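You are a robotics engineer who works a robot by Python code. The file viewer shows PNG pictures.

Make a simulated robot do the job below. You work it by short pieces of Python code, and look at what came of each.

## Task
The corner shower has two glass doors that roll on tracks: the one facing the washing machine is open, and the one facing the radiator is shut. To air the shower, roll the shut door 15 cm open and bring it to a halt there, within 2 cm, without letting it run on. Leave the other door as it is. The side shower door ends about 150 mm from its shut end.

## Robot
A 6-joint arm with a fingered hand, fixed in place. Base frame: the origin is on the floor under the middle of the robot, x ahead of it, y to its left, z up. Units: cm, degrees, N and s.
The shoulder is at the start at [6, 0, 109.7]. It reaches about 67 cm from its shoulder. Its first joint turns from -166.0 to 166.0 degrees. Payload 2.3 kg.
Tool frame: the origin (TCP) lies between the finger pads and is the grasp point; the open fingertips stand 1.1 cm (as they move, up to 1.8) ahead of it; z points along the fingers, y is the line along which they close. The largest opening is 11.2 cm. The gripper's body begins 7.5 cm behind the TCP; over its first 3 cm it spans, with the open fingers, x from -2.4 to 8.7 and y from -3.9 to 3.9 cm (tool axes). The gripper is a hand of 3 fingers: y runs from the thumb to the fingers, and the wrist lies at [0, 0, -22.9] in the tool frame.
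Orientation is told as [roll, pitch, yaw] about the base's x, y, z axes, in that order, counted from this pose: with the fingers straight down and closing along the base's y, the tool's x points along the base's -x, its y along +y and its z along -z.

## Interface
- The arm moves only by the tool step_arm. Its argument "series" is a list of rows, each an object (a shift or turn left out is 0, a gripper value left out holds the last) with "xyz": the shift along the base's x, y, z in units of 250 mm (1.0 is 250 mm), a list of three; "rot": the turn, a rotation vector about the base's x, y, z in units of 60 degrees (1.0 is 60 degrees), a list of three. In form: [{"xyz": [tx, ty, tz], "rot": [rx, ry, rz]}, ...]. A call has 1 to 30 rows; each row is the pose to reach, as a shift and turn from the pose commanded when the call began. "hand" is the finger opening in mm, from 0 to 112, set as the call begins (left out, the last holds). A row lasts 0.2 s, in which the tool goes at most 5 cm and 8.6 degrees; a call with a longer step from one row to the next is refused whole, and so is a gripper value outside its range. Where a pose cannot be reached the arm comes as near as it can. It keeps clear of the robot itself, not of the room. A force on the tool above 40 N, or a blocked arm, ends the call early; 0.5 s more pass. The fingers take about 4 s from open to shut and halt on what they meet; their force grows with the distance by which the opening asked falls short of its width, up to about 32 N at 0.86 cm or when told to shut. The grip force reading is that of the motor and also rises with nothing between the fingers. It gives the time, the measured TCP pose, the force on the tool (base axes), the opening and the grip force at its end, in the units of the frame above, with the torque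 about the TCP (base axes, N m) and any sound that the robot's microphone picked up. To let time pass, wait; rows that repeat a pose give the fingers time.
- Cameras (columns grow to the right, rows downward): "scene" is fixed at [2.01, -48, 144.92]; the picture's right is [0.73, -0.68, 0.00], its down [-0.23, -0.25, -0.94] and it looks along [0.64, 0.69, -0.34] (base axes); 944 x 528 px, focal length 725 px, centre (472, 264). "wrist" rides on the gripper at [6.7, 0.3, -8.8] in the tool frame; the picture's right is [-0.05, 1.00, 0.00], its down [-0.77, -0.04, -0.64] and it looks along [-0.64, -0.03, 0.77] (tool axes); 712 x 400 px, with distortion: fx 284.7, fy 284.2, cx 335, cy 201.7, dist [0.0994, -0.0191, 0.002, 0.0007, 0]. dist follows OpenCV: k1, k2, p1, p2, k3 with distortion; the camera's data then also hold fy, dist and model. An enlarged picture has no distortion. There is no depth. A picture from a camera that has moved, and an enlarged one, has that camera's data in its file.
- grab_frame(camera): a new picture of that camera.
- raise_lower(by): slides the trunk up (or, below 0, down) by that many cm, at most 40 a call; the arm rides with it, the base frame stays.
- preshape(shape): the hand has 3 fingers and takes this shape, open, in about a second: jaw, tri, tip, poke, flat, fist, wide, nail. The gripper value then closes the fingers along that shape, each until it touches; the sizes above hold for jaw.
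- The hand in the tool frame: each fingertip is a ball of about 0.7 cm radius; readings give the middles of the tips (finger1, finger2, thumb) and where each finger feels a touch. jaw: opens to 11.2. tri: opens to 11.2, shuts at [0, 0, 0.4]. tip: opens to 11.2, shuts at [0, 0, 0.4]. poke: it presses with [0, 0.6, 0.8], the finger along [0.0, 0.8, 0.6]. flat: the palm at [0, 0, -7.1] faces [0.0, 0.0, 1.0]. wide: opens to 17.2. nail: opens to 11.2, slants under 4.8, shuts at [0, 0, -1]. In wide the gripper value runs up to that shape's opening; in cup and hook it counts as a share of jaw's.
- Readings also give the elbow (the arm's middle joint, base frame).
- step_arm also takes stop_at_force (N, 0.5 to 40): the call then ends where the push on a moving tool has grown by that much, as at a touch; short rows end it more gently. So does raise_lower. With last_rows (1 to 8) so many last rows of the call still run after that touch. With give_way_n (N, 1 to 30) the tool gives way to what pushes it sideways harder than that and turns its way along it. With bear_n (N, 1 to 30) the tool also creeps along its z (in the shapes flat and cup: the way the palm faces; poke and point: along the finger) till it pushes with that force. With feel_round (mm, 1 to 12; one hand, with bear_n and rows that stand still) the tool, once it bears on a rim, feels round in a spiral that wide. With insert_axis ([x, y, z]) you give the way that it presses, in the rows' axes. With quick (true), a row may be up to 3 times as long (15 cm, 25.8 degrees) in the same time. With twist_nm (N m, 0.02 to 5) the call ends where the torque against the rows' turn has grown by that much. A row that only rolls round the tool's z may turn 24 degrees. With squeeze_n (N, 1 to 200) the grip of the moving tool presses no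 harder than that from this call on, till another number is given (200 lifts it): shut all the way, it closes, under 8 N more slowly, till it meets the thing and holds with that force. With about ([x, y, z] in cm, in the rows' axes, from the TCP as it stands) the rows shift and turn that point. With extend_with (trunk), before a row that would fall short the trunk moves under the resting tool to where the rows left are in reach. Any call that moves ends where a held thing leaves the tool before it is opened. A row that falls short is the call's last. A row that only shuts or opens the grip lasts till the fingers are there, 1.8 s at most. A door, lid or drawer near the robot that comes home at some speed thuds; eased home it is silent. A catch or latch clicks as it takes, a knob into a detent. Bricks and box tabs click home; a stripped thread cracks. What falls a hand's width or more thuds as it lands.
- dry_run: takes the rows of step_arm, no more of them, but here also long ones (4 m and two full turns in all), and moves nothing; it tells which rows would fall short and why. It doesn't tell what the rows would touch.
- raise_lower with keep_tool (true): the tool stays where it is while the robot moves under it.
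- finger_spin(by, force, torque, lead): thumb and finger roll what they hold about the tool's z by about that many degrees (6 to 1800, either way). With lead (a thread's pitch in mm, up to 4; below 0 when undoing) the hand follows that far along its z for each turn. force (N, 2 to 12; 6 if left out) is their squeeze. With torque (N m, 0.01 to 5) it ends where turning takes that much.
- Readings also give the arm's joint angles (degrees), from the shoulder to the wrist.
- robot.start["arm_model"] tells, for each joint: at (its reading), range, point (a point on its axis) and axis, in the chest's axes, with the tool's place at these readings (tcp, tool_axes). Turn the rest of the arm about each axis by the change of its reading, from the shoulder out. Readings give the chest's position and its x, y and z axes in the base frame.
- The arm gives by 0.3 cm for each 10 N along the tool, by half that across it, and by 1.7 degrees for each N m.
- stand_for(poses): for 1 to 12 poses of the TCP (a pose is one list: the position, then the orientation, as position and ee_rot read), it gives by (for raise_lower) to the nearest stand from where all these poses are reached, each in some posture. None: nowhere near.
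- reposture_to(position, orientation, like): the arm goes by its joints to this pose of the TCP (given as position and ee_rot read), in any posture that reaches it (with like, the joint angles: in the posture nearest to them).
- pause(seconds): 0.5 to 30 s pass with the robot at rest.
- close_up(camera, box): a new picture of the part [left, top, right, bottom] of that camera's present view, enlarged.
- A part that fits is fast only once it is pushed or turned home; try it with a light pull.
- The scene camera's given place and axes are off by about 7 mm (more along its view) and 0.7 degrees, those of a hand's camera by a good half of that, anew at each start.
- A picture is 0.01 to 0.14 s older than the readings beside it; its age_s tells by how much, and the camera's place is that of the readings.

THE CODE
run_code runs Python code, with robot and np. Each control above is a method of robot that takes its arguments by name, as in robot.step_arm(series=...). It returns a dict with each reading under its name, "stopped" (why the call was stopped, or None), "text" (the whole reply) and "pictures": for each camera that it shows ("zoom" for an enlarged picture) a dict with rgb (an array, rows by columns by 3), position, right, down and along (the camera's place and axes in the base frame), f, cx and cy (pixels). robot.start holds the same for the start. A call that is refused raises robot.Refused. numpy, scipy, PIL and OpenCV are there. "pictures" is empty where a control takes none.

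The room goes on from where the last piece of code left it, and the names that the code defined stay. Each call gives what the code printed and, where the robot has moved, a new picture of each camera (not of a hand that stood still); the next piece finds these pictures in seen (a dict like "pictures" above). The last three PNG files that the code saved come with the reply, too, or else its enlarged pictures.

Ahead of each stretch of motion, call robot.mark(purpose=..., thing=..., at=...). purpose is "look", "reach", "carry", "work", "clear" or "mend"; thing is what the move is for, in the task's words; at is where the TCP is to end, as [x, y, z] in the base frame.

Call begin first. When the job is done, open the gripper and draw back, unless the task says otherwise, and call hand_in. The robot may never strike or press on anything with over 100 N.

Request:
begin()

```text
The code runs in /workdir/runs/start0.
time_s: 0.0
position: [29.7, -6.44, 119.93]
ee_rot: [0.1, -0.1, -0.1]
wrist_force: [0.0, 0.0, 0.2]
moment: [0.01, -0.03, -0.03]
grip_width: 11.2
grip_force: 0.1
shape: jaw
fingertips: [[1.05, 6.16, 0.53], [-1.0, 6.18, 0.53], [0.01, -6.3, 0.36]]
joint angles: [15.4, 7.9, 0.0, 59.8, -59.3, 147.0, -164.6]
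elbow: [11.98, -1.78, 132.12]
trunk travel left (down, up): [-45.2, 13.8]
chest position: [-0.03, 0.17, 109.67]
chest axes: [[1.0, -0.0004, 0.0007], [0.0004, 1.0, -0.001], [-0.0007, 0.001, 1.0]]
at 0 s; pictures: scene, wrist
```

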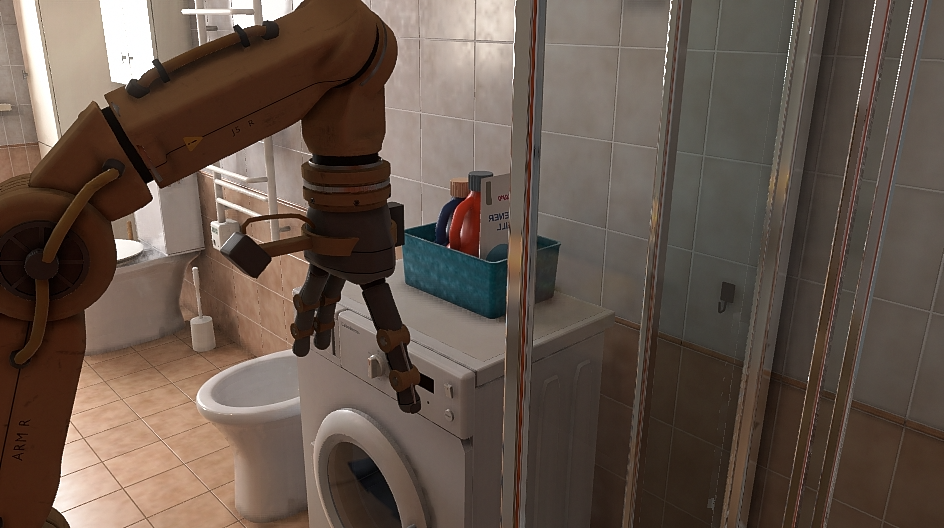

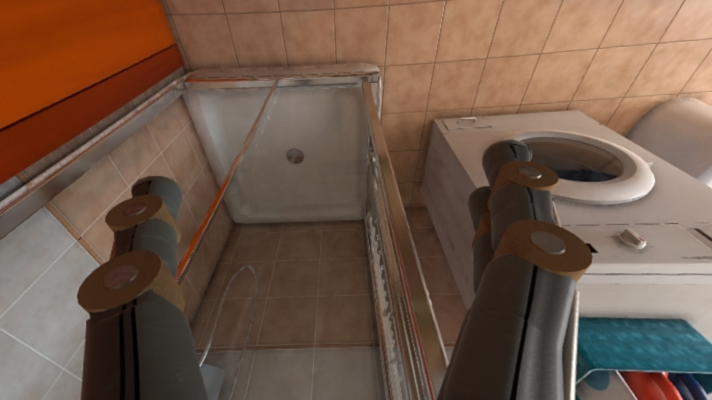

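```python
from PIL import Image
import cv2
s=robot.start
print({k:v for k,v in s.items() if k not in('pictures',)})
for k,p in s['pictures'].items():
    print(k,{a:b for a,b in p.items() if a!='rgb'})
w=s['pictures']['wrist']['rgb']
Image.fromarray(w[::-1,::-1]).resize((1424,800),Image.LANCZOS).save('w.png')
Image.fromarray(s['pictures']['scene']['rgb']).resize((1888,1056),Image.LANCZOS).save('s.png')
```

```text
{'stopped': None, 'text': 'time_s: 0.0\nposition: [29.7, -6.44, 119.93]\nee_rot: [0.1, -0.1, -0.1]\nwrist_force: [0.0, 0.0, 0.2]\nmoment: [0.01, -0.03, -0.03]\ngrip_width: 11.2\ngrip_force: 0.1\nshape: jaw\nfingertips: [[1.05, 6.16, 0.53], [-1.0, 6.18, 0.53], [0.01, -6.3, 0.36]]\njoint angles: [15.4, 7.9, 0.0, 59.8, -59.3, 147.0, -164.6]\nelbow: [11.98, -1.78, 132.12]\ntrunk travel left (down, up): [-45.2, 13.8]\nchest position: [-0.03, 0.17, 109.67]\nchest axes: [[1.0, -0.0004, 0.0007], [0.0004, 1.0, -0.001], [-0.0007, 0.001, 1.0]]', 'time_s': 0.0, 'position': [29.7, -6.44, 119.93], 'ee_rot': [0.1, -0.1, -0.1], 'wrist_force': [0.0, 0.0, 0.2], 'moment': [0.01, -0.03, -0.03], 'grip_width': 11.2, 'grip_force': 0.1, 'shape': 'jaw', 'fingertips': [[1.05, 6.16, 0.53], [-1.0, 6.18, 0.53], [0.01, -6.3, 0.36]], 'joint angles': [15.4, 7.9, 0.0, 59.8, -59.3, 147.0, -164.6], 'elbow': [11.98, -1.78, 132.12], 'trunk travel left (down, up)': [-45.2, 13.8], 'chest position': [-0.03, 0.17, 109.67], 'chest axes': [[1.0, -0.0004, 0.0007], [0.0004, 1.0, -0.001], [-0.0007, 0.001, 1.0]], 'arm_model': {'at': [15.42, 7.87, 0.0, 59.79, -59.26, 147.01, -164.63], 'range': [[-164.0, 164.0], [-84.0, 118.0], [0.0, 0.0], [2.0, 147.0], [-164.0, 164.0], [-164.0, 164.0], [-172.0, 172.0]], 'point': [[6.06, -0.09, -14.12], [6.07, -0.11, 0.01], [6.98, -0.36, 6.8], [11.97, -1.75, 22.25], [16.9, -3.12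, 27.59], [29.71, -6.65, 33.04], [29.72, -6.64, 26.04]], 'axis': [[-0.0007, 0.001, -1.0], [0.2659, 0.964, 0.0008], [0.0, 0.0, 0.0], [0.2659, 0.964, 0.0008], [0.8919, -0.2463, 0.3794], [0.8361, 0.2289, -0.4986], [0.0013, 0.0023, -1.0]], 'slides': [False, False, False, False, False, False, False], 'tcp': [29.74, -6.6, 10.17], 'tool_axes': [[-1.0, 0.0021, -0.0013], [0.0021, 1.0, 0.0023], [0.0013, 0.0023, -1.0]]}}
scene {'position': array([  2.01, -48.  , 144.92]), 'right': array([ 0.7292, -0.6843,  0.    ]), 'down': array([-0.2336, -0.2489, -0.94  ]), 'along': array([ 0.6433,  0.6854, -0.3413]), 'f': 725.3, 'cx': 472.0, 'cy': 264.0, 'age_s': 0.066}
wrist {'position': array([ 22.76,  -6.09, 128.8 ]), 'right': array([5.010e-02, 9.988e-01, 1.000e-04]), 'down': array([ 0.769 , -0.0386,  0.6381]), 'along': array([ 0.6372, -0.032 , -0.7701]), 'f': 284.7, 'cx': 335.0, 'cy': 201.7, 'fy': 284.2, 'dist': array([ 0.0994, -0.0191,  0.002 ,  0.0007,  0.    ]), 'model': 'radial', 'age_s': 0.032}
at 0 s; pictures: w.png, s.png
```

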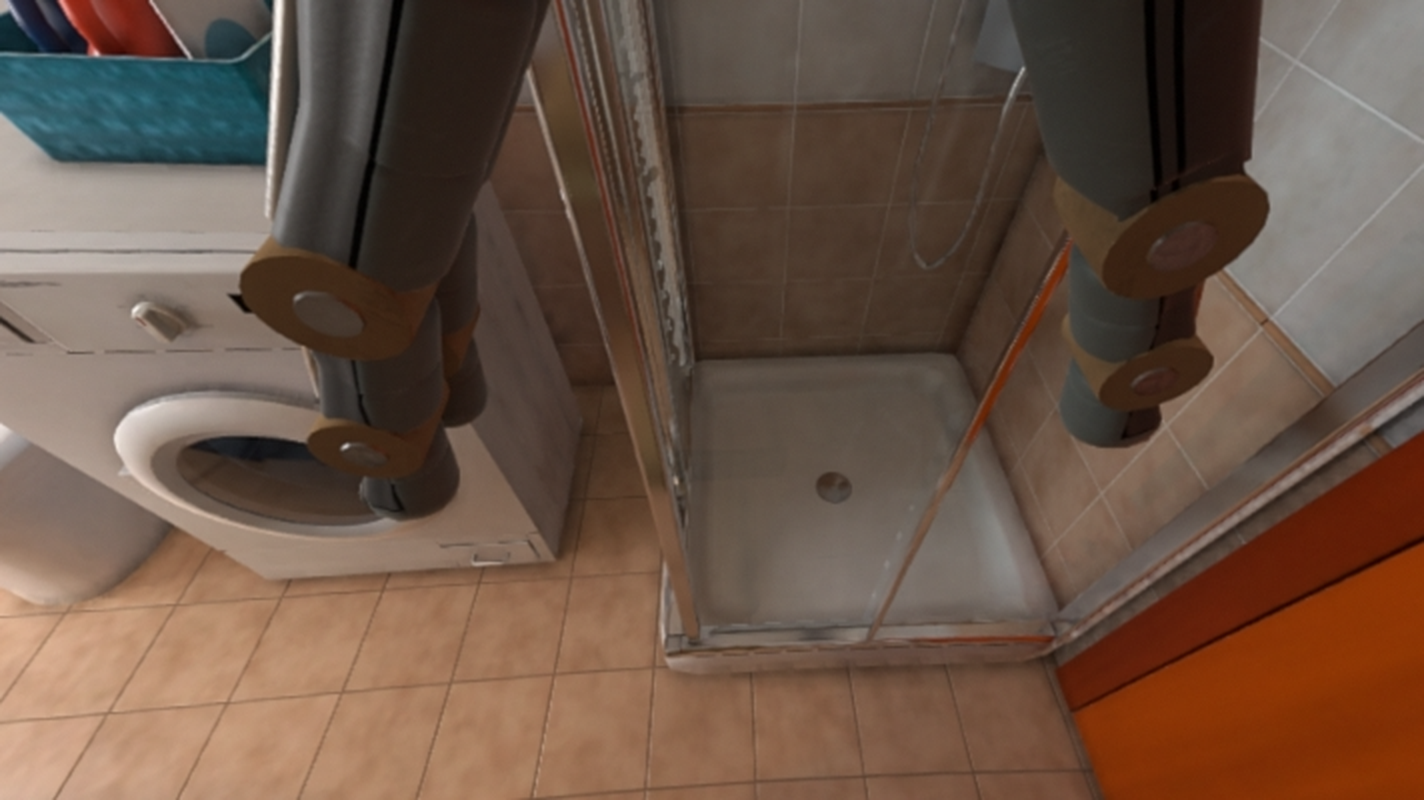

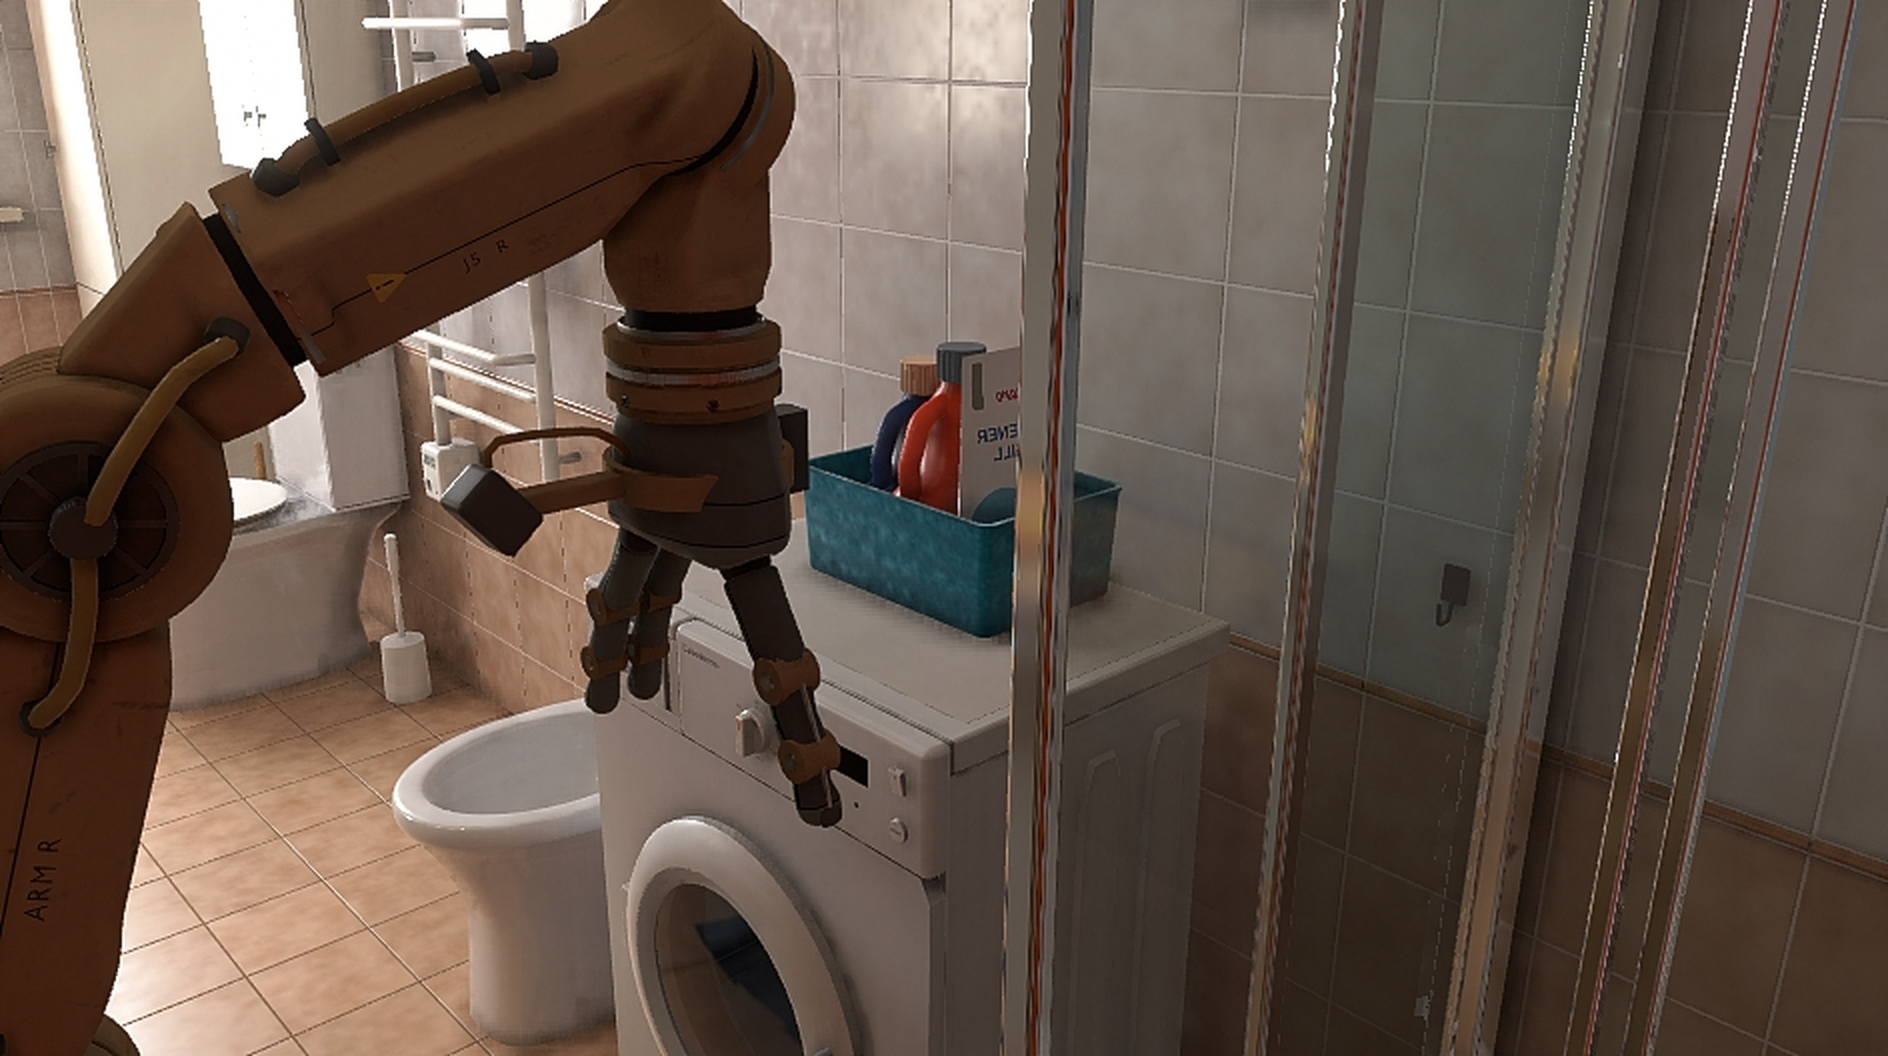

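```python
Z={}
def zoom(cam,box,name):
    r=robot.close_up(camera=cam,box=box); p=r['pictures']['zoom']; Z[name]=p
    Image.fromarray(p['rgb']).save(name+'.png'); print(name,p['rgb'].shape,{a:b for a,b in p.items() if a!='rgb'}); return p
zoom('scene',[400,0,700,180],'z1');zoom('scene',[400,170,700,350],'z2');zoom('scene',[400,348,700,528],'z3');
```

```text
z1 (528, 944, 3) {'position': array([  2.01, -48.  , 144.92]), 'right': array([ 0.7292, -0.6843,  0.    ]), 'down': array([-0.2336, -0.2489, -0.94  ]), 'along': array([ 0.6433,  0.6854, -0.3413]), 'f': 2127.6, 'cx': 243.2, 'cy': 774.4, 'age_s': 0.066}
z2 (528, 944, 3) {'position': array([  2.01, -48.  , 144.92]), 'right': array([ 0.7292, -0.6843,  0.    ]), 'down': array([-0.2336, -0.2489, -0.94  ]), 'along': array([ 0.6433,  0.6854, -0.3413]), 'f': 2127.6, 'cx': 243.2, 'cy': 275.7, 'age_s': 0.066}
z3 (528, 944, 3) {'position': array([  2.01, -48.  , 144.92]), 'right': array([ 0.7292, -0.6843,  0.    ]), 'down': array([-0.2336, -0.2489, -0.94  ]), 'along': array([ 0.6433,  0.6854, -0.3413]), 'f': 2127.6, 'cx': 243.2, 'cy': -246.4, 'age_s': 0.066}
at 0 s; pictures: z1.png, z2.png, z3.png
```

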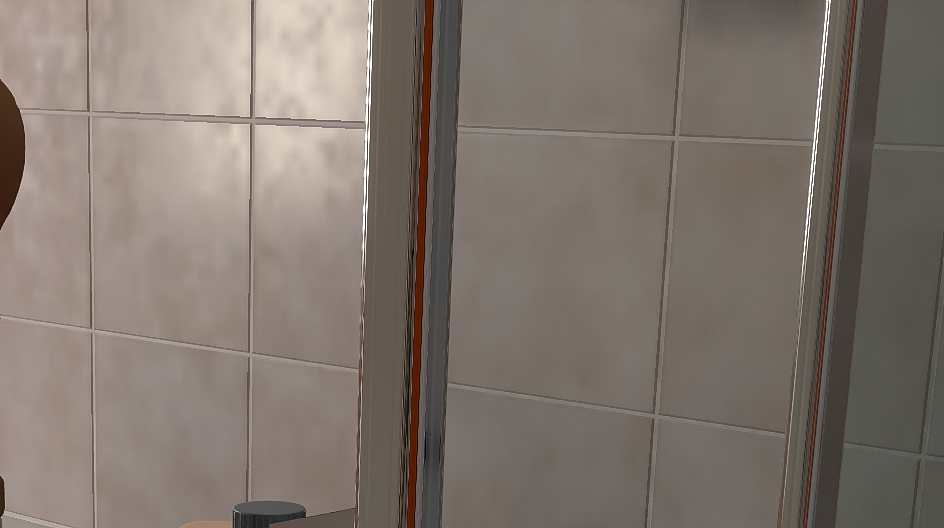

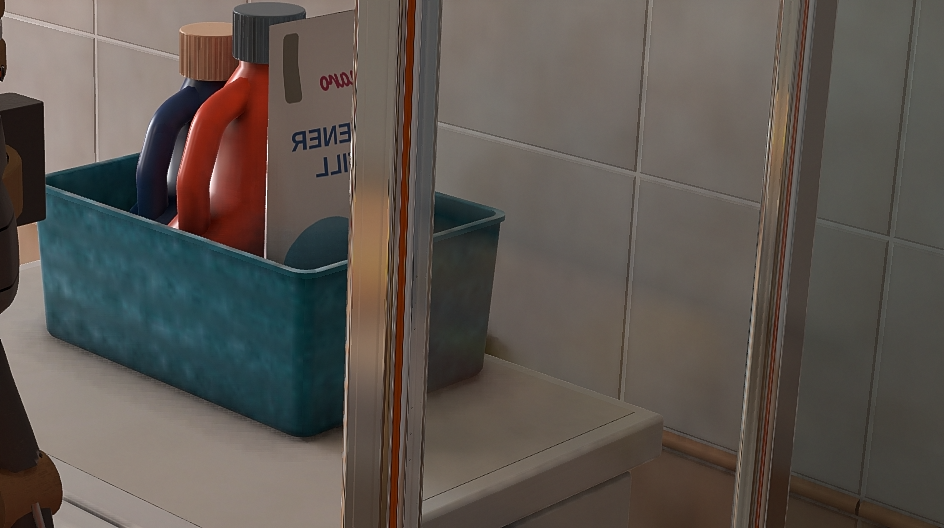

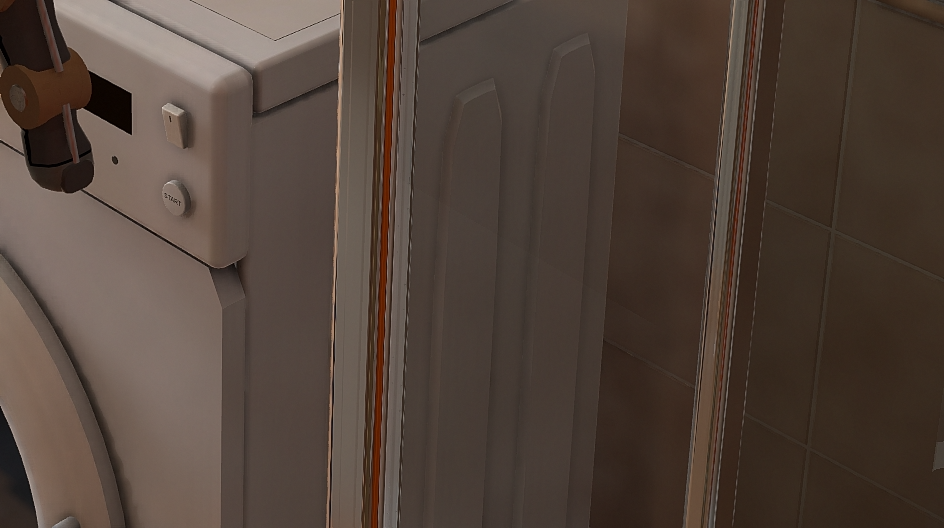

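```python
zoom('wrist',[170,40,410,175],'z4');zoom('wrist',[320,50,440,130],'z5');zoom('wrist',[290,200,540,400],'z6');
```

```text
z4 (398, 712, 3) {'position': array([ 22.76,  -6.09, 128.8 ]), 'right': array([5.010e-02, 9.988e-01, 1.000e-04]), 'down': array([ 0.769 , -0.0386,  0.6381]), 'along': array([ 0.6372, -0.032 , -0.7701]), 'f': 860.4, 'cx': 485.8, 'cy': 476.6, 'age_s': 0.032}
z5 (398, 712, 3) {'position': array([ 22.76,  -6.09, 128.8 ]), 'right': array([5.010e-02, 9.988e-01, 1.000e-04]), 'down': array([ 0.769 , -0.0386,  0.6381]), 'along': array([ 0.6372, -0.032 , -0.7701]), 'f': 1453.1, 'cx': 130.9, 'cy': 758.3, 'age_s': 0.032}
z6 (398, 712, 3) {'position': array([ 22.76,  -6.09, 128.8 ]), 'right': array([5.010e-02, 9.988e-01, 1.000e-04]), 'down': array([ 0.769 , -0.0386,  0.6381]), 'along': array([ 0.6372, -0.032 , -0.7701]), 'f': 590.5, 'cx': 198.9, 'cy': 3.8, 'age_s': 0.032}
at 0 s; pictures: z4.png, z5.png, z6.png
```

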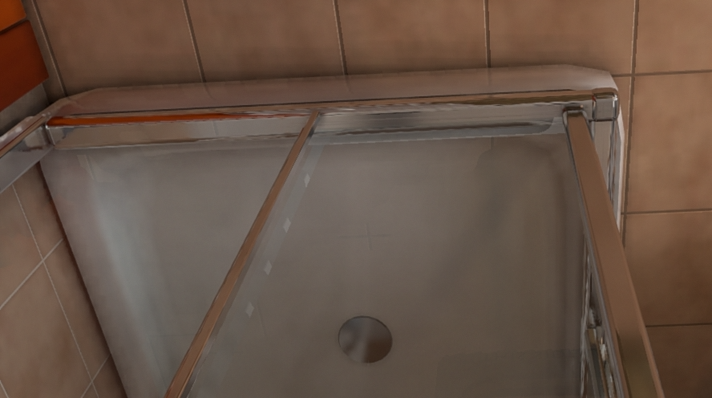

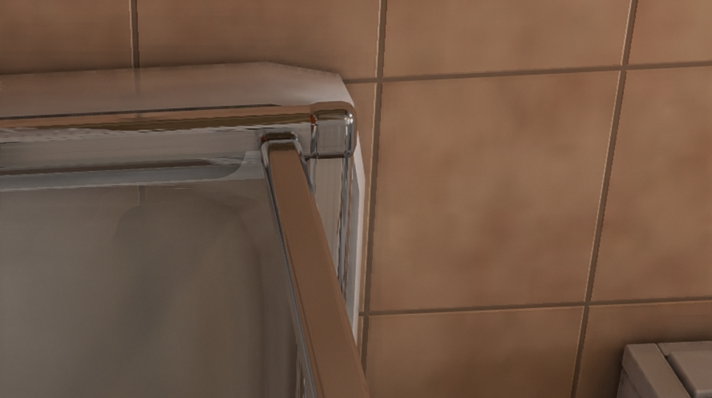

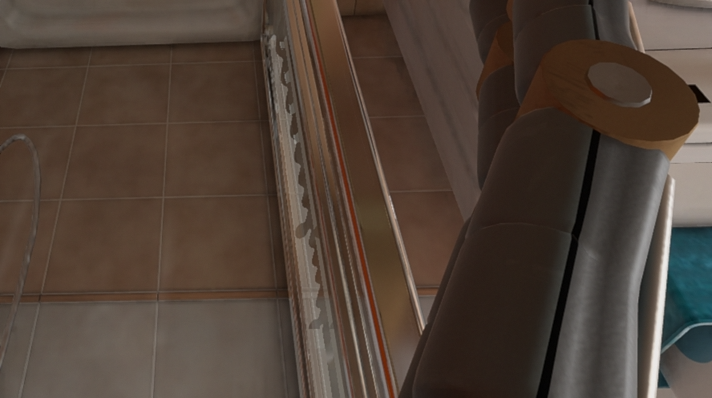

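```python
def ray(p,u,v):
    if 'dist' in p:
        K=np.array([[p['f'],0,p['cx']],[0,p['fy'],p['cy']],[0,0,1]])
        x,y=cv2.undistortPoints(np.array([[[u,v]]],float),K,np.array(p['dist']))[0,0]
    else: x,y=(u-p['cx'])/p['f'],(v-p['cy'])/p['f']
    d=p['along']+x*p['right']+y*p['down']; return np.array(p['position']),d/np.linalg.norm(d)
def proj(p,P):
    d=np.array(P,float)-p['position']; c=np.array([d@p['right'],d@p['down'],d@p['along']])
    if 'dist' in p:
        K=np.array([[p['f'],0,p['cx']],[0,p['fy'],p['cy']],[0,0,1]])
        return cv2.projectPoints(c[None],np.zeros(3),np.zeros(3),K,np.array(p['dist']))[0][0,0]
    return np.array([p['cx']+p['f']*c[0]/c[2],p['cy']+p['f']*c[1]/c[2]])
def az(p,u,v):
    o,d=ray(p,u,v); return np.degrees(np.arctan2(d[1],d[0]))
def onp(p,u,v,ax,val):
    o,d=ray(p,u,v); return o+d*(val-o[ax])/d[ax]
for n,pts in {'z1':[(368,50),(415,50),(432,50),(460,50),(357,450),(404,450),(446,450)],'z2':[(351,150),(398,150),(435,150),(343,450),(425,450)],'z3':[(338,100),(416,100),(328,500),(403,500)]}.items():
    print(n,[round(az(Z[n],*q),2) for q in pts])
for n,pts in {'z5':[(262,150),(270,150),(297,150),(302,150),(309,390),(317,390),(364,390)],'z6':[(312,20),(340,20),(345,20),(380,300),(415,300),(421,300)],'z4':[(311,117),(320,117),(166,395),(186,395)]}.items():
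    print(n,[round(az(Z[n],*q),2) for q in pts])
W=s['pictures']['wrist'];S=s['pictures']['scene']
print([round(az(S,*q),2) for q in [(877,10),(897,10),(908,10),(926,10),(790,520),(803,520),(815,520),(827,520),(670,10),(690,10),(798,10),(826,10)]])
for z in (0,10,15,20):
    print(z,[np.round(onp(Z[n],*q,2,z),1) for n,q in [('z5',(262,140)),('z5',(300,138)),('z5',(352,108)),('z4',(316,115)),('z4',(50,120))]])
```

```text
z1 [np.float64(43.64), np.float64(42.44), np.float64(42.01), np.float64(41.3), np.float64(43.73), np.float64(42.46), np.float64(41.33)]
z2 [np.float64(43.79), np.float64(42.48), np.float64(41.45), np.float64(43.87), np.float64(41.46)]
z3 [np.float64(43.93), np.float64(41.57), np.float64(44.03), np.float64(41.58)]
z5 [np.float64(13.07), np.float64(13.99), np.float64(17.03), np.float64(17.58), np.float64(12.6), np.float64(13.26), np.float64(17.04)]
z6 [np.float64(13.33), np.float64(17.05), np.float64(17.7), np.float64(13.8), np.float64(16.79), np.float64(17.29)]
z4 [np.float64(-35.6), np.float64(-34.24), np.float64(-36.22), np.float64(-34.54)]
[np.float64(19.03), np.float64(17.87), np.float64(17.25), np.float64(16.24), np.float64(18.67), np.float64(17.7), np.float64(16.83), np.float64(15.97), np.float64(32.37), np.float64(30.98), np.float64(23.83), np.float64(22.08)]
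0 [array([61.7,  3.1,  0. ]), array([61.6,  6.4,  0. ]), array([59.4, 10.7,  0. ]), array([ 60.5, -32.5,   0. ]), array([ 59.2, -71.1,   0. ])]
10 [array([58.6,  2.4, 10. ]), array([58.6,  5.4, 10. ]), array([56.6,  9.4, 10. ]), array([ 57.6, -30.4,  10. ]), array([ 56.4, -66. ,  10. ])]
15 [array([57.1,  2.1, 15. ]), array([57.1,  4.9, 15. ]), array([55.2,  8.7, 15. ]), array([ 56.1, -29.4,  15. ]), array([ 55. , -63.5,  15. ])]
20 [array([55.6,  1.7, 20. ]), array([55.6,  4.4, 20. ]), array([53.7,  8.1, 20. ]), array([ 54.6, -28.4,  20. ]), array([ 53.6, -61. ,  20. ])]
at 0 s; pictures: none, as the robot has not moved
```

```python
def rect(p,z,xr,yr,sc):
    xs=np.arange(xr[1],xr[0],-1/sc); ys=np.arange(yr[1],yr[0],-1/sc)
    Y,X=np.meshgrid(ys,xs); P=np.stack([X,Y,np.full_like(X,z)],-1)-p['position']
    c=np.stack([P@p['right'],P@p['down'],P@p['along']],-1)
    if 'dist' in p:
        K=np.array([[p['f'],0,p['cx']],[0,p['fy'],p['cy']],[0,0,1]])
        uv=cv2.projectPoints(c.reshape(-1,3),np.zeros(3),np.zeros(3),K,np.array(p['dist']))[0].reshape(X.shape+(2,))
    else: uv=np.stack([p['cx']+p['f']*c[...,0]/c[...,2],p['cy']+p['f']*c[...,1]/c[...,2]],-1)
    return cv2.remap(p['rgb'],uv[...,0].astype('f'),uv[...,1].astype('f'),cv2.INTER_CUBIC)
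im=rect(Z['z4'],14,(40,80),(-70,20),14).copy()
for x in (50,60): cv2.line(im,(0,(80-x)*14),(2000,(80-x)*14),(0,255,0),1)
for y in range(-60,20,10): cv2.line(im,((20-y)*14,0),((20-y)*14,200),(0,255,0),1)
Image.fromarray(im).save('r.png')
for a,b in [((385,79),(710,62)),((370,313),(710,297)),((382,5),(366,390)),((633,5),(578,390))]:
    A,B=onp(Z['z5'],*a,2,0),onp(Z['z5'],*b,2,0); print(A.round(1),B.round(1),np.degrees(np.arctan2(*(B-A)[1::-1])))
zoom('scene',[460,200,600,280],'z7');zoom('scene',[760,150,944,300],'z8');
```

```text
[57.3 13.3  0. ] [57.3 39.9  0. ] 89.94518699356414
[77.4 13.1  0. ] [77.5 44.   0. ] 89.93034202686727
[51.7 12.7  0. ] [85.  13.2  0. ] 0.8171785042469377
[52.7 32.9  0. ] [86.  33.3  0. ] 0.7431809547978722
z7 (528, 944, 3) {'position': array([  2.01, -48.  , 144.92]), 'right': array([ 0.7292, -0.6843,  0.    ]), 'down': array([-0.2336, -0.2489, -0.94  ]), 'along': array([ 0.6433,  0.6854, -0.3413]), 'f': 4787.2, 'cx': 89.2, 'cy': 422.4, 'age_s': 0.066}
z8 (528, 944, 3) {'position': array([  2.01, -48.  , 144.92]), 'right': array([ 0.7292, -0.6843,  0.    ]), 'down': array([-0.2336, -0.2489, -0.94  ]), 'along': array([ 0.6433,  0.6854, -0.3413]), 'f': 2553.2, 'cx': -717.4, 'cy': 401.3, 'age_s': 0.066}
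at 0 s; pictures: r.png, z7.png, z8.png
```

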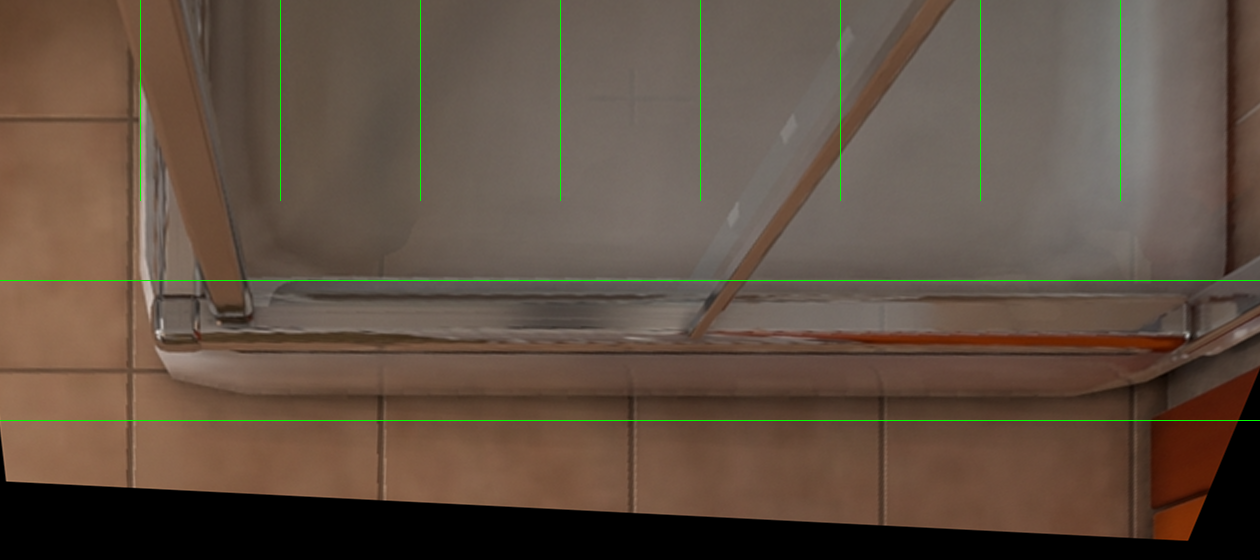

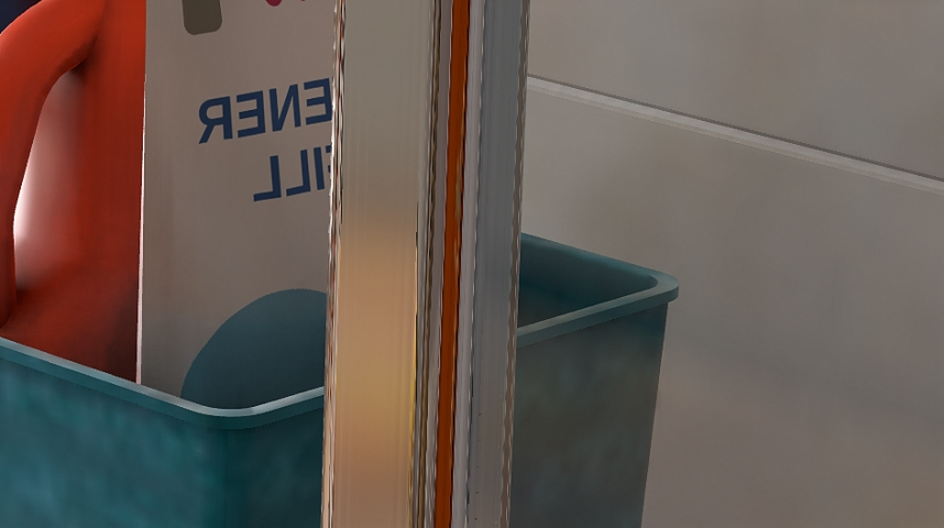

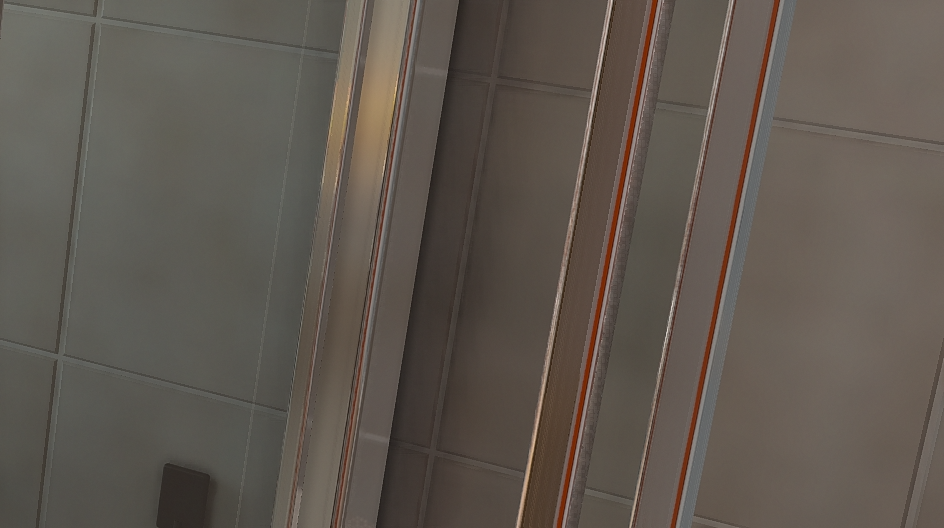

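```python
from scipy.spatial.transform import Rotation as Ro
from scipy.optimize import least_squares
AM=s['arm_model']; R00=np.diag([-1.,1,-1])
def Rof(r): return Ro.from_euler('xyz',r['ee_rot'],degrees=True).as_matrix()@R00
def fk(q,ch=np.array(s['chest position'])):
    R=np.eye(3);t=np.zeros(3)
    for i in range(7):
        a=np.array(AM['axis'][i]); 
        if not a.any(): continue
        p=np.array(AM['point'][i]); Ri=Ro.from_rotvec(a/np.linalg.norm(a)*np.radians(q[i]-AM['at'][i])).as_matrix()
        t=t+R@(p-Ri@p); R=R@Ri
    return R@AM['tcp']+t+ch, R@np.array(AM['tool_axes']).T
def ik(P,R,q0):
    def f(q):
        p,r=fk(q); return np.r_[p-P,30*Ro.from_matrix(r@R.T).as_rotvec(),1e-4*(q-q0)]
    o=least_squares(f,np.array(q0,float)); return o.x,o.cost
def Rg(th,pit=0):
    th,pit=np.radians([th,pit]); z=np.array([np.cos(th)*np.cos(pit),-np.sin(th)*np.cos(pit),-np.sin(pit)]); y=np.array([np.sin(th),np.cos(th),0]); return np.c_[np.cross(y,z),y,z]
def ease(n,a=0.25):
    t=(np.arange(n)+.5)/n; v=np.minimum(1,np.minimum(t,1-t)/a); return np.cumsum(v)/v.sum()
def rows(P0,R0,P1,R1,n,a=0.25):
    rv=Ro.from_matrix(R1@R0.T).as_rotvec(degrees=True)
    return [{'xyz':((np.array(P1)-P0)*u/25).tolist(),'rot':(rv*u/60).tolist()} for u in ease(n,a)]
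P0=np.array(s['position']);R0=Rof(s)
for th,pit,zz in [(20,0,116),(20,20,116),(10,0,116)]:
    R1=Rg(th,pit); G=np.array([57.6,3.6,zz]); P1=G-8*R1[:,2]
    rr=rows(P0,R0,P1,R1,16); q=np.array(s['joint angles'])
    print(th,pit,zz)
    for i,r in enumerate(rr):
        q,c=ik(P0+25*np.array(r['xyz']),Ro.from_rotvec(np.array(r['rot'])*60,degrees=True).as_matrix()@R0,q)
        if i%2: print(q.round(0),round(c,4))
    for P in (G,G+[0,-7,0],G+[0,-15,0]):
        q,c=ik(P,R1,q);print(' ',q.round(0),round(c,4))
    print(robot.dry_run(series=rr)['text'])
```

```text
20 0 116
[  14.    5.    0.   64.  -51.  137. -155.] 0.0
[   9.   -3.   -0.   77.  -37.  111. -132.] 0.0
[  -1.  -11.   -0.   93.  -30.   80. -106.] 0.0
[-12. -14.  -0. 108. -40.  55. -73.] 0.0
[-22. -11.   0. 120. -76.  42. -24.] 0.0
[ -29.    1.    0.  125. -119.   54.   19.] 0.0
[ -32.   15.    0.  122. -138.   72.   32.] 0.0
[ -32.   20.    0.  120. -143.   79.   34.] 0.0
  [ -21.   31.    0.  101. -145.   65.   36.] 0.0
  [  -8.   27.    0.  107. -158.   60.   48.] 0.0
  [   7.   27.    0.  107. -176.   54.   63.] 0.0
every row is in reach
fingertips at the last pose, as now bent (base frame): [[52.6, 12.0, 115.0], [52.6, 11.9, 117.0], [48.3, 0.2, 116.0]]
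20 20 116
[  14.    6.   -0.   62.  -54.  140. -157.] 0.0
[   9.    2.   -0.   69.  -41.  120. -137.] 0.0
[   1.   -3.   -0.   79.  -34.   96. -114.] 0.0
[ -8.  -5.  -0.  89. -36.  75. -91.] 0.0
[-17.  -4.  -0.  97. -47.  59. -64.] 0.0
[-24.   1.  -0. 102. -70.  50. -32.] 0.0
[-28.   8.  -0. 102. -91.  51.  -9.] 0.0
[-29.  10.  -0. 102. -97.  53.  -3.] 0.0
  [-19.  25.  -0.  87. -97.  42.  -0.] 0.0
  [  -7.   21.   -0.   93. -102.   29.    8.] 0.0
  [   7.   21.   -0.   93. -112.   14.   20.] 0.0
every row is in reach
fingertips at the last pose, as now bent (base frame): [[52.7, 11.9, 117.6], [53.4, 11.7, 119.5], [48.7, 0.1, 118.6]]
10 0 116
[  14.    5.   -0.   64.  -51.  137. -156.] 0.0
[  11.   -3.   -0.   77.  -35.  111. -135.] 0.0
[   4.  -11.   -0.   94.  -24.   80. -114.] 0.0
[ -4. -17.  -0. 110. -25.  49. -89.] 0.0
[-12. -15.   0. 124. -61.  25. -36.] 0.0
[ -19.   -5.    0.  132. -133.   38.   35.] 0.0
[ -22.    8.   -0.  132. -156.   63.   48.] 0.0
[ -23.   13.   -0.  131. -161.   71.   49.] 0.0
  [ -15.   27.   -0.  108. -163.   58.   52.] 0.0
  [  -1.   25.   -0.  112. -180.   55.   65.] 0.0
  [  14.   27.   -0.  108. -200.   53.   81.] 0.0
every row is in reach
fingertips at the last pose, as now bent (base frame): [[51.3, 11.0, 115.0], [51.3, 11.0, 117.0], [49.0, -1.3, 116.0]]
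at 0 s; pictures: scene, wrist
```

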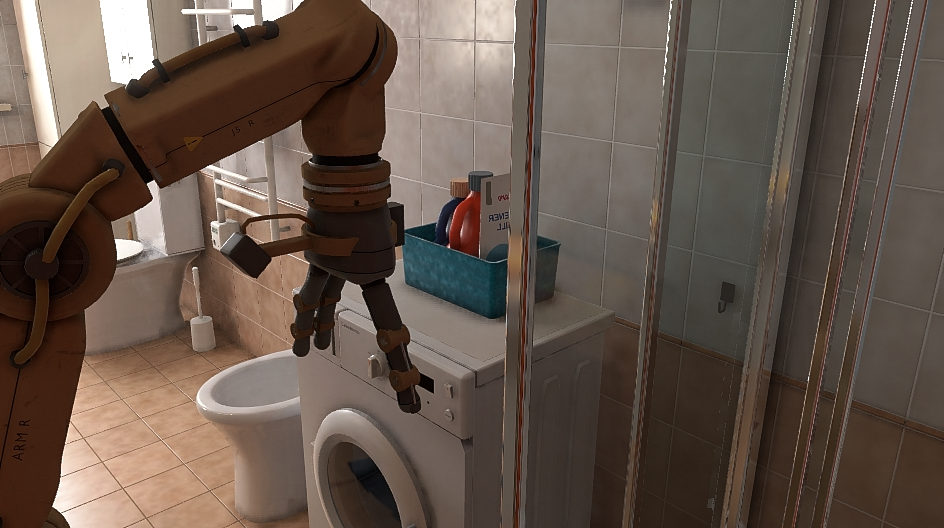

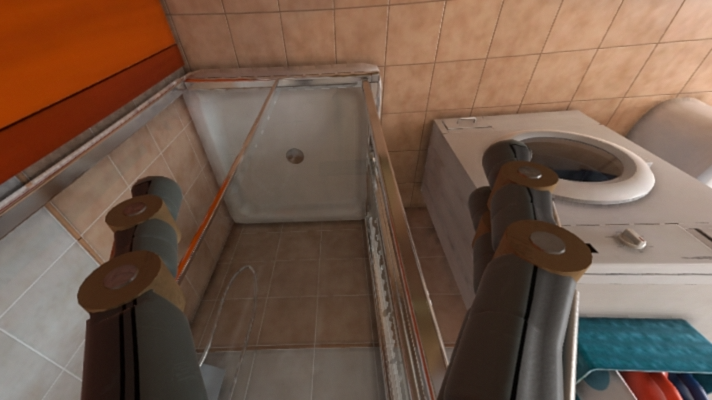

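```python
for th in (20,28):
  for pit in (0,10,20,30):
    for zz in (112,120,128,136):
        R1=Rg(th,pit); G=np.array([57.6,3.6,zz]); P1=G-7*R1[:,2]
        q=np.array(s['joint angles']);Q=[q];cm=0
        for r in rows(P0,R0,P1,R1,16):
            q,c=ik(P0+25*np.array(r['xyz']),Ro.from_rotvec(np.array(r['rot'])*60,degrees=True).as_matrix()@R0,q);Q.append(q);cm=max(cm,c)
        for P in (G-3*R1[:,2],G,G+[0,-5,0],G+[0,-10,0],G+[0,-15,0],G+[0,-15,0]-5*R1[:,2],G+[0,-15,0]-12*R1[:,2]):
            q,c=ik(P,R1,q);Q.append(q);cm=max(cm,c)
        Q=np.array(Q)
        print(th,pit,zz,'grasp',Q[-6].round(0),'end',Q[-3].round(0),'out',Q[-1].round(0),'minJ5',abs(Q[:,5]).min().round(0),'trav',abs(np.diff(Q,axis=0)).sum().round(0),round(cm,3))
```

```text
20 0 112 grasp [ -21.   37.    0.  103. -151.   71.   41.] end [   7.   34.    0.  109. -181.   63.   63.] out [  -1.   15.    0.  145. -182.   86.   58.] minJ5 38.0 trav 938.0 0.0
20 0 120 grasp [ -21.   26.    0.   97. -138.   59.   29.] end [   7.   22.    0.  103. -169.   43.   61.] out [  -1.   -3.    0.  138. -166.   57.   55.] minJ5 43.0 trav 873.0 0.0
20 0 128 grasp [ -21.   21.   -0.   83. -118.   50.    7.] end [   7.   16.   -0.   90. -145.   24.   45.] out [  -1.  -13.    0.  123. -141.   34.   37.] minJ5 24.0 trav 803.0 0.0
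20 0 136 grasp [-21.  23.  -0.  57. -92.  48. -27.] end [  7.  17.  -0.  66. -69.  17. -31.] out [ -1. -13.  -0. 102. -94.  25.  -9.] minJ5 17.0 trav 734.0 0.0
20 10 112 grasp [ -20.   32.   -0.  100. -134.   55.   34.] end [   7.   28.   -0.  106. -169.   42.   63.] out [  -1.    1.   -0.  139. -163.   51.   57.] minJ5 41.0 trav 870.0 0.0
20 10 120 grasp [ -20.   23.   -0.   90. -114.   47.   12.] end [   7.   19.   -0.   96. -145.   23.   47.] out [  -1.  -10.   -0.  126. -133.   30.   35.] minJ5 23.0 trav 797.0 0.0
20 10 128 grasp [-20.  21.   0.  71. -90.  47. -20.] end [  7.  16.   0.  79. -72.  16. -25.] out [ -1. -12.   0. 107. -80.  25. -20.] minJ5 16.0 trav 676.0 0.0
20 10 136 grasp [-20.  37.   0.  21. -68.  67. -68.] end [  7.  24.   0.  44. -33.  40. -79.] out [ -1.  -7.   0.  79. -49.  40. -64.] minJ5 36.0 trav 691.0 0.0
20 20 112 grasp [ -19.   29.   -0.   93. -110.   43.   15.] end [   7.   25.   -0.   99. -143.   21.   49.] out [   1.   -4.    0.  127. -127.   25.   33.] minJ5 21.0 trav 796.0 0.0
20 20 120 grasp [-19.  24.   0.  79. -85.  45. -17.] end [  7.  19.   0.  85. -68.  15. -26.] out [  1.  -9.   0. 109. -66.  24. -31.] minJ5 15.0 trav 655.0 0.0
20 20 128 grasp [-19.  27.  -0.  51. -67.  58. -51.] end [  7.  21.  -0.  61. -33.  36. -74.] out [  1.  -6.  -0.  84. -42.  43. -68.] minJ5 36.0 trav 583.0 0.0
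20 20 136 grasp [-19.  37.   0.  16. -61.  77. -79.] end [  8.  36.   0.  16. -32.  68. -97.] out [  1.  10.   0.  39. -41.  76. -95.] minJ5 68.0 trav 484.0 3.371
20 30 112 grasp [-17.  29.  -0.  82. -78.  40. -16.] end [  8.  26.   0.  87. -58.  15. -34.] out [  3.  -2.  -0. 109. -53.  24. -42.] minJ5 15.0 trav 642.0 0.0
20 30 120 grasp [-17.  28.   0.  62. -61.  54. -47.] end [  8.  24.   0.  69. -30.  34. -74.] out [  3.  -1.   0.  87. -36.  45. -73.] minJ5 34.0 trav 553.0 0.0
20 30 128 grasp [-17.  42.  -0.  16. -58.  84. -82.] end [   8.   41.   -0.   16.  -33.   76. -100.] out [   3.   41.   -0.  -17.  -56.  119. -124.] minJ5 76.0 trav 542.0 0.438
20 30 136 grasp [ -17.   35.    0.   16. -189.  276. -217.] end [   8.   34.   -0.   16. -169.  283. -239.] out [   3.   20.   -0.   16. -166.  263. -231.] minJ5 147.0 trav 569.0 14.592
28 0 112 grasp [ -24.   41.   -0.   94. -140.   76.   30.] end [   1.   36.   -0.  105. -165.   65.   52.] out [ -13.   19.   -0.  138. -162.   87.   49.] minJ5 49.0 trav 890.0 0.0
28 0 120 grasp [ -24.   32.   -0.   87. -129.   68.   16.] end [   1.   24.   -0.  100. -151.   49.   43.] out [ -13.    2.   -0.  131. -146.   67.   37.] minJ5 49.0 trav 827.0 0.0
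28 0 128 grasp [ -24.   27.    0.   73. -114.   62.   -4.] end [   1.   19.    0.   86. -125.   35.   21.] out [ -13.   -6.    0.  117. -126.   53.   16.] minJ5 35.0 trav 750.0 0.0
28 0 136 grasp [-25.  33.  -0.  41. -95.  64. -37.] end [  1.  21.  -0.  61. -82.  32. -26.] out [ -13.   -7.    0.   96. -102.   48.  -14.] minJ5 32.0 trav 712.0 0.0
28 10 112 grasp [ -24.   36.    0.   91. -123.   63.   22.] end [   2.   30.    0.  102. -149.   46.   47.] out [ -12.    7.    0.  132. -142.   60.   41.] minJ5 46.0 trav 826.0 0.0
28 10 120 grasp [ -24.   29.   -0.   80. -109.   60.    1.] end [   2.   21.   -0.   93. -123.   33.   24.] out [ -12.   -4.   -0.  120. -118.   48.   16.] minJ5 33.0 trav 740.0 0.0
28 10 128 grasp [-24.  29.  -0.  59. -93.  62. -27.] end [  2.  19.  -0.  74. -83.  31. -20.] out [-12.  -6.  -0. 101. -92.  47. -17.] minJ5 31.0 trav 652.0 0.0
28 10 136 grasp [-24.  42.  -0.  16. -80.  75. -64.] end [  2.  48.  -0.  -3. -50.  71. -88.] out [ -12.   54.   -0.  -42.  -75.  110. -118.] minJ5 71.0 trav 658.0 0.884
28 20 112 grasp [ -23.   34.    0.   84. -103.   54.    5.] end [   2.   27.    0.   95. -120.   30.   26.] out [ -10.    1.    0.  121. -111.   42.   16.] minJ5 30.0 trav 734.0 0.0
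28 20 120 grasp [-23.  30.  -0.  69. -87.  59. -21.] end [  2.  22.  -0.  81. -79.  29. -19.] out [-10.  -3.  -0. 104. -82.  44. -21.] minJ5 29.0 trav 622.0 0.0
28 20 128 grasp [-23.  38.  -0.  32. -75.  75. -57.] end [  2.  25.  -0.  55. -52.  46. -60.] out [-10.  -0.  -0.  78. -65.  57. -53.] minJ5 46.0 trav 597.0 0.0
28 20 136 grasp [-22.  39.  -0.  16. -73.  82. -72.] end [  3.  37.  -0.  16. -47.  71. -87.] out [-10.  23.  -0.  16. -64.  93. -95.] minJ5 71.0 trav 501.0 7.167
28 30 112 grasp [-21.  34.   0.  73. -79.  54. -19.] end [  4.  28.   0.  84. -71.  27. -22.] out [ -6.   2.   0. 104. -70.  40. -26.] minJ5 27.0 trav 605.0 0.0
28 30 120 grasp [-21.  35.  -0.  50. -69.  68. -47.] end [  4.  27.  -0.  64. -48.  43. -58.] out [ -6.   3.  -0.  81. -56.  57. -57.] minJ5 43.0 trav 543.0 0.0
28 30 128 grasp [-21.  43.  -0.  16. -68.  88. -74.] end [  4.  42.  -0.  16. -45.  78. -90.] out [ -6.  17.  -0.  37. -56.  87. -87.] minJ5 78.0 trav 483.0 2.174
28 30 136 grasp [-20.  37.   0.  16. -67.  88. -79.] end [  4.  35.   0.  16. -45.  79. -93.] out [  -6.   22.    0.   16.  -60.   98. -100.] minJ5 79.0 trav 729.0 21.525
at 0 s; pictures: none, as the robot has not moved
```

```python
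R1=Rg(22,10); G=np.array([57.3,3.7,119.]); P1=G-7*R1[:,2]
rr=rows(P0,R0,P1,R1,15)
rv=rr[-1]['rot']
print(robot.dry_run(series=rr+[{'xyz':((P-P0)/25).tolist(),'rot':rv} for P in (G,G+[0,-5,0],G+[0,-10,0],G+[0,-15,0],G+[0,-15,0]-12*R1[:,2])])['text'])
robot.mark(purpose='reach',thing='shut shower door',at=P1.tolist())
r=robot.step_arm(series=rr,hand=55); print(r['text'])
```

```text
every row is in reach
fingertips at the last pose, as now bent (base frame): [[48.9, -1.3, 120.0], [49.2, -1.4, 122.0], [44.3, -12.9, 121.0]]
time_s: 4.0
position: [50.9, 6.21, 120.27]
ee_rot: [-1.3, -80.0, -20.7]
wrist_force: [0.8, -0.3, -0.2]
moment: [0.0, 0.0, -0.03]
grip_width: 5.47
grip_force: 0.1
shape: jaw
fingertips: [[0.97, 3.4, 0.51], [-1.04, 3.39, 0.49], [0.04, -3.5, 0.43]]
joint angles: [-30.9, 12.8, 0.0, 105.0, -115.4, 61.8, 10.6]
elbow: [12.93, 4.06, 131.65]
joints allow a turn about the tool's z of: [160.0, -180.0]
trunk travel left (down, up): [-45.2, 13.8]
chest position: [-0.02, 0.22, 109.67]
chest axes: [[1.0, 0.0, 0.0005], [0.0, 1.0, -0.0015], [-0.0005, 0.0015, 1.0]]
at 4 s; pictures: scene, wrist
```

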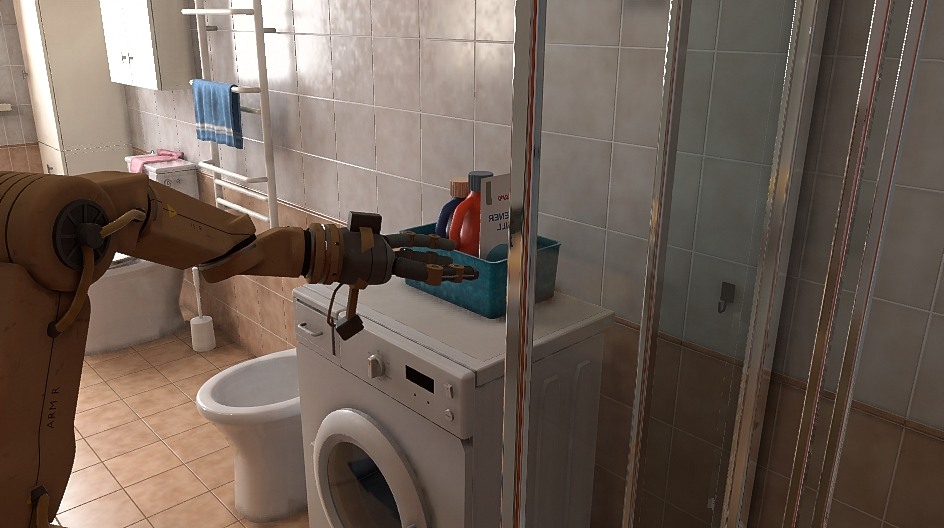

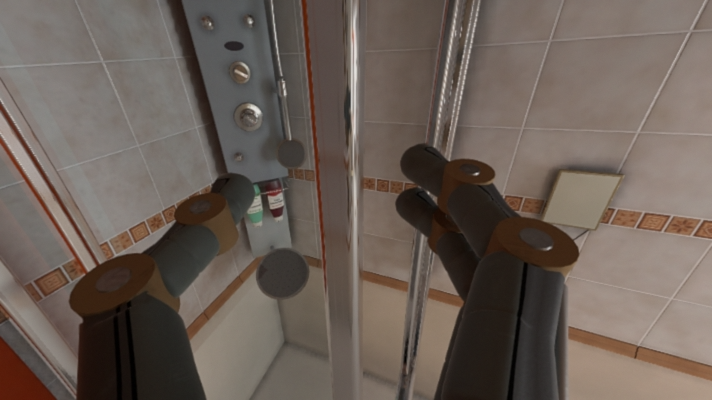

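```python
r1=r; W1=seen['wrist']; S1=seen['scene']
def tips(r): return np.array(r['position'])+np.array(r['fingertips'])@Rof(r).T
print(tips(r1))
zoom('wrist',[240,0,430,110],'a1');zoom('wrist',[250,290,440,400],'a2');p=zoom('scene',[400,210,560,300],'a3')
im=p['rgb'].copy()
for t in tips(r1):
    uv=proj(p,t);print(uv);cv2.circle(im,tuple(int(round(a)) for a in uv),int(0.7*p['f']/np.linalg.norm(t-p['position'])),(0,255,0),1)
Image.fromarray(im).save('a3.png')
```

```text
[[ 52.48061895   9.23406686 119.21280402]
 [ 52.78511727   9.10880424 121.19577906]
 [ 49.97608756   2.80811301 120.16974684]]
a1 (398, 712, 3) {'position': array([ 41.82,  10.21, 115.1 ]), 'right': array([0.3842, 0.9223, 0.0414]), 'down': array([-0.4684,  0.1561,  0.8696]), 'along': array([ 0.7956, -0.3534,  0.492 ]), 'f': 1084.9, 'cx': 356.2, 'cy': 741.6, 'age_s': 0.042}
a2 (398, 712, 3) {'position': array([ 41.82,  10.21, 115.1 ]), 'right': array([0.3842, 0.9223, 0.0414]), 'down': array([-0.4684,  0.1561,  0.8696]), 'along': array([ 0.7956, -0.3534,  0.492 ]), 'f': 1089.0, 'cx': 319.3, 'cy': -330.0, 'age_s': 0.042}
a3 (528, 944, 3) {'position': array([  2.01, -48.  , 144.92]), 'right': array([ 0.7292, -0.6843,  0.    ]), 'down': array([-0.2336, -0.2489, -0.94  ]), 'along': array([ 0.6433,  0.6854, -0.3413]), 'f': 4255.3, 'cx': 425.1, 'cy': 316.8, 'age_s': 0.076}
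[300.19072759 217.87444309]
[315.69458941 115.77646444]
[437.09071109 283.17334958]
at 4 s; pictures: a1.png, a2.png, a3.png
```

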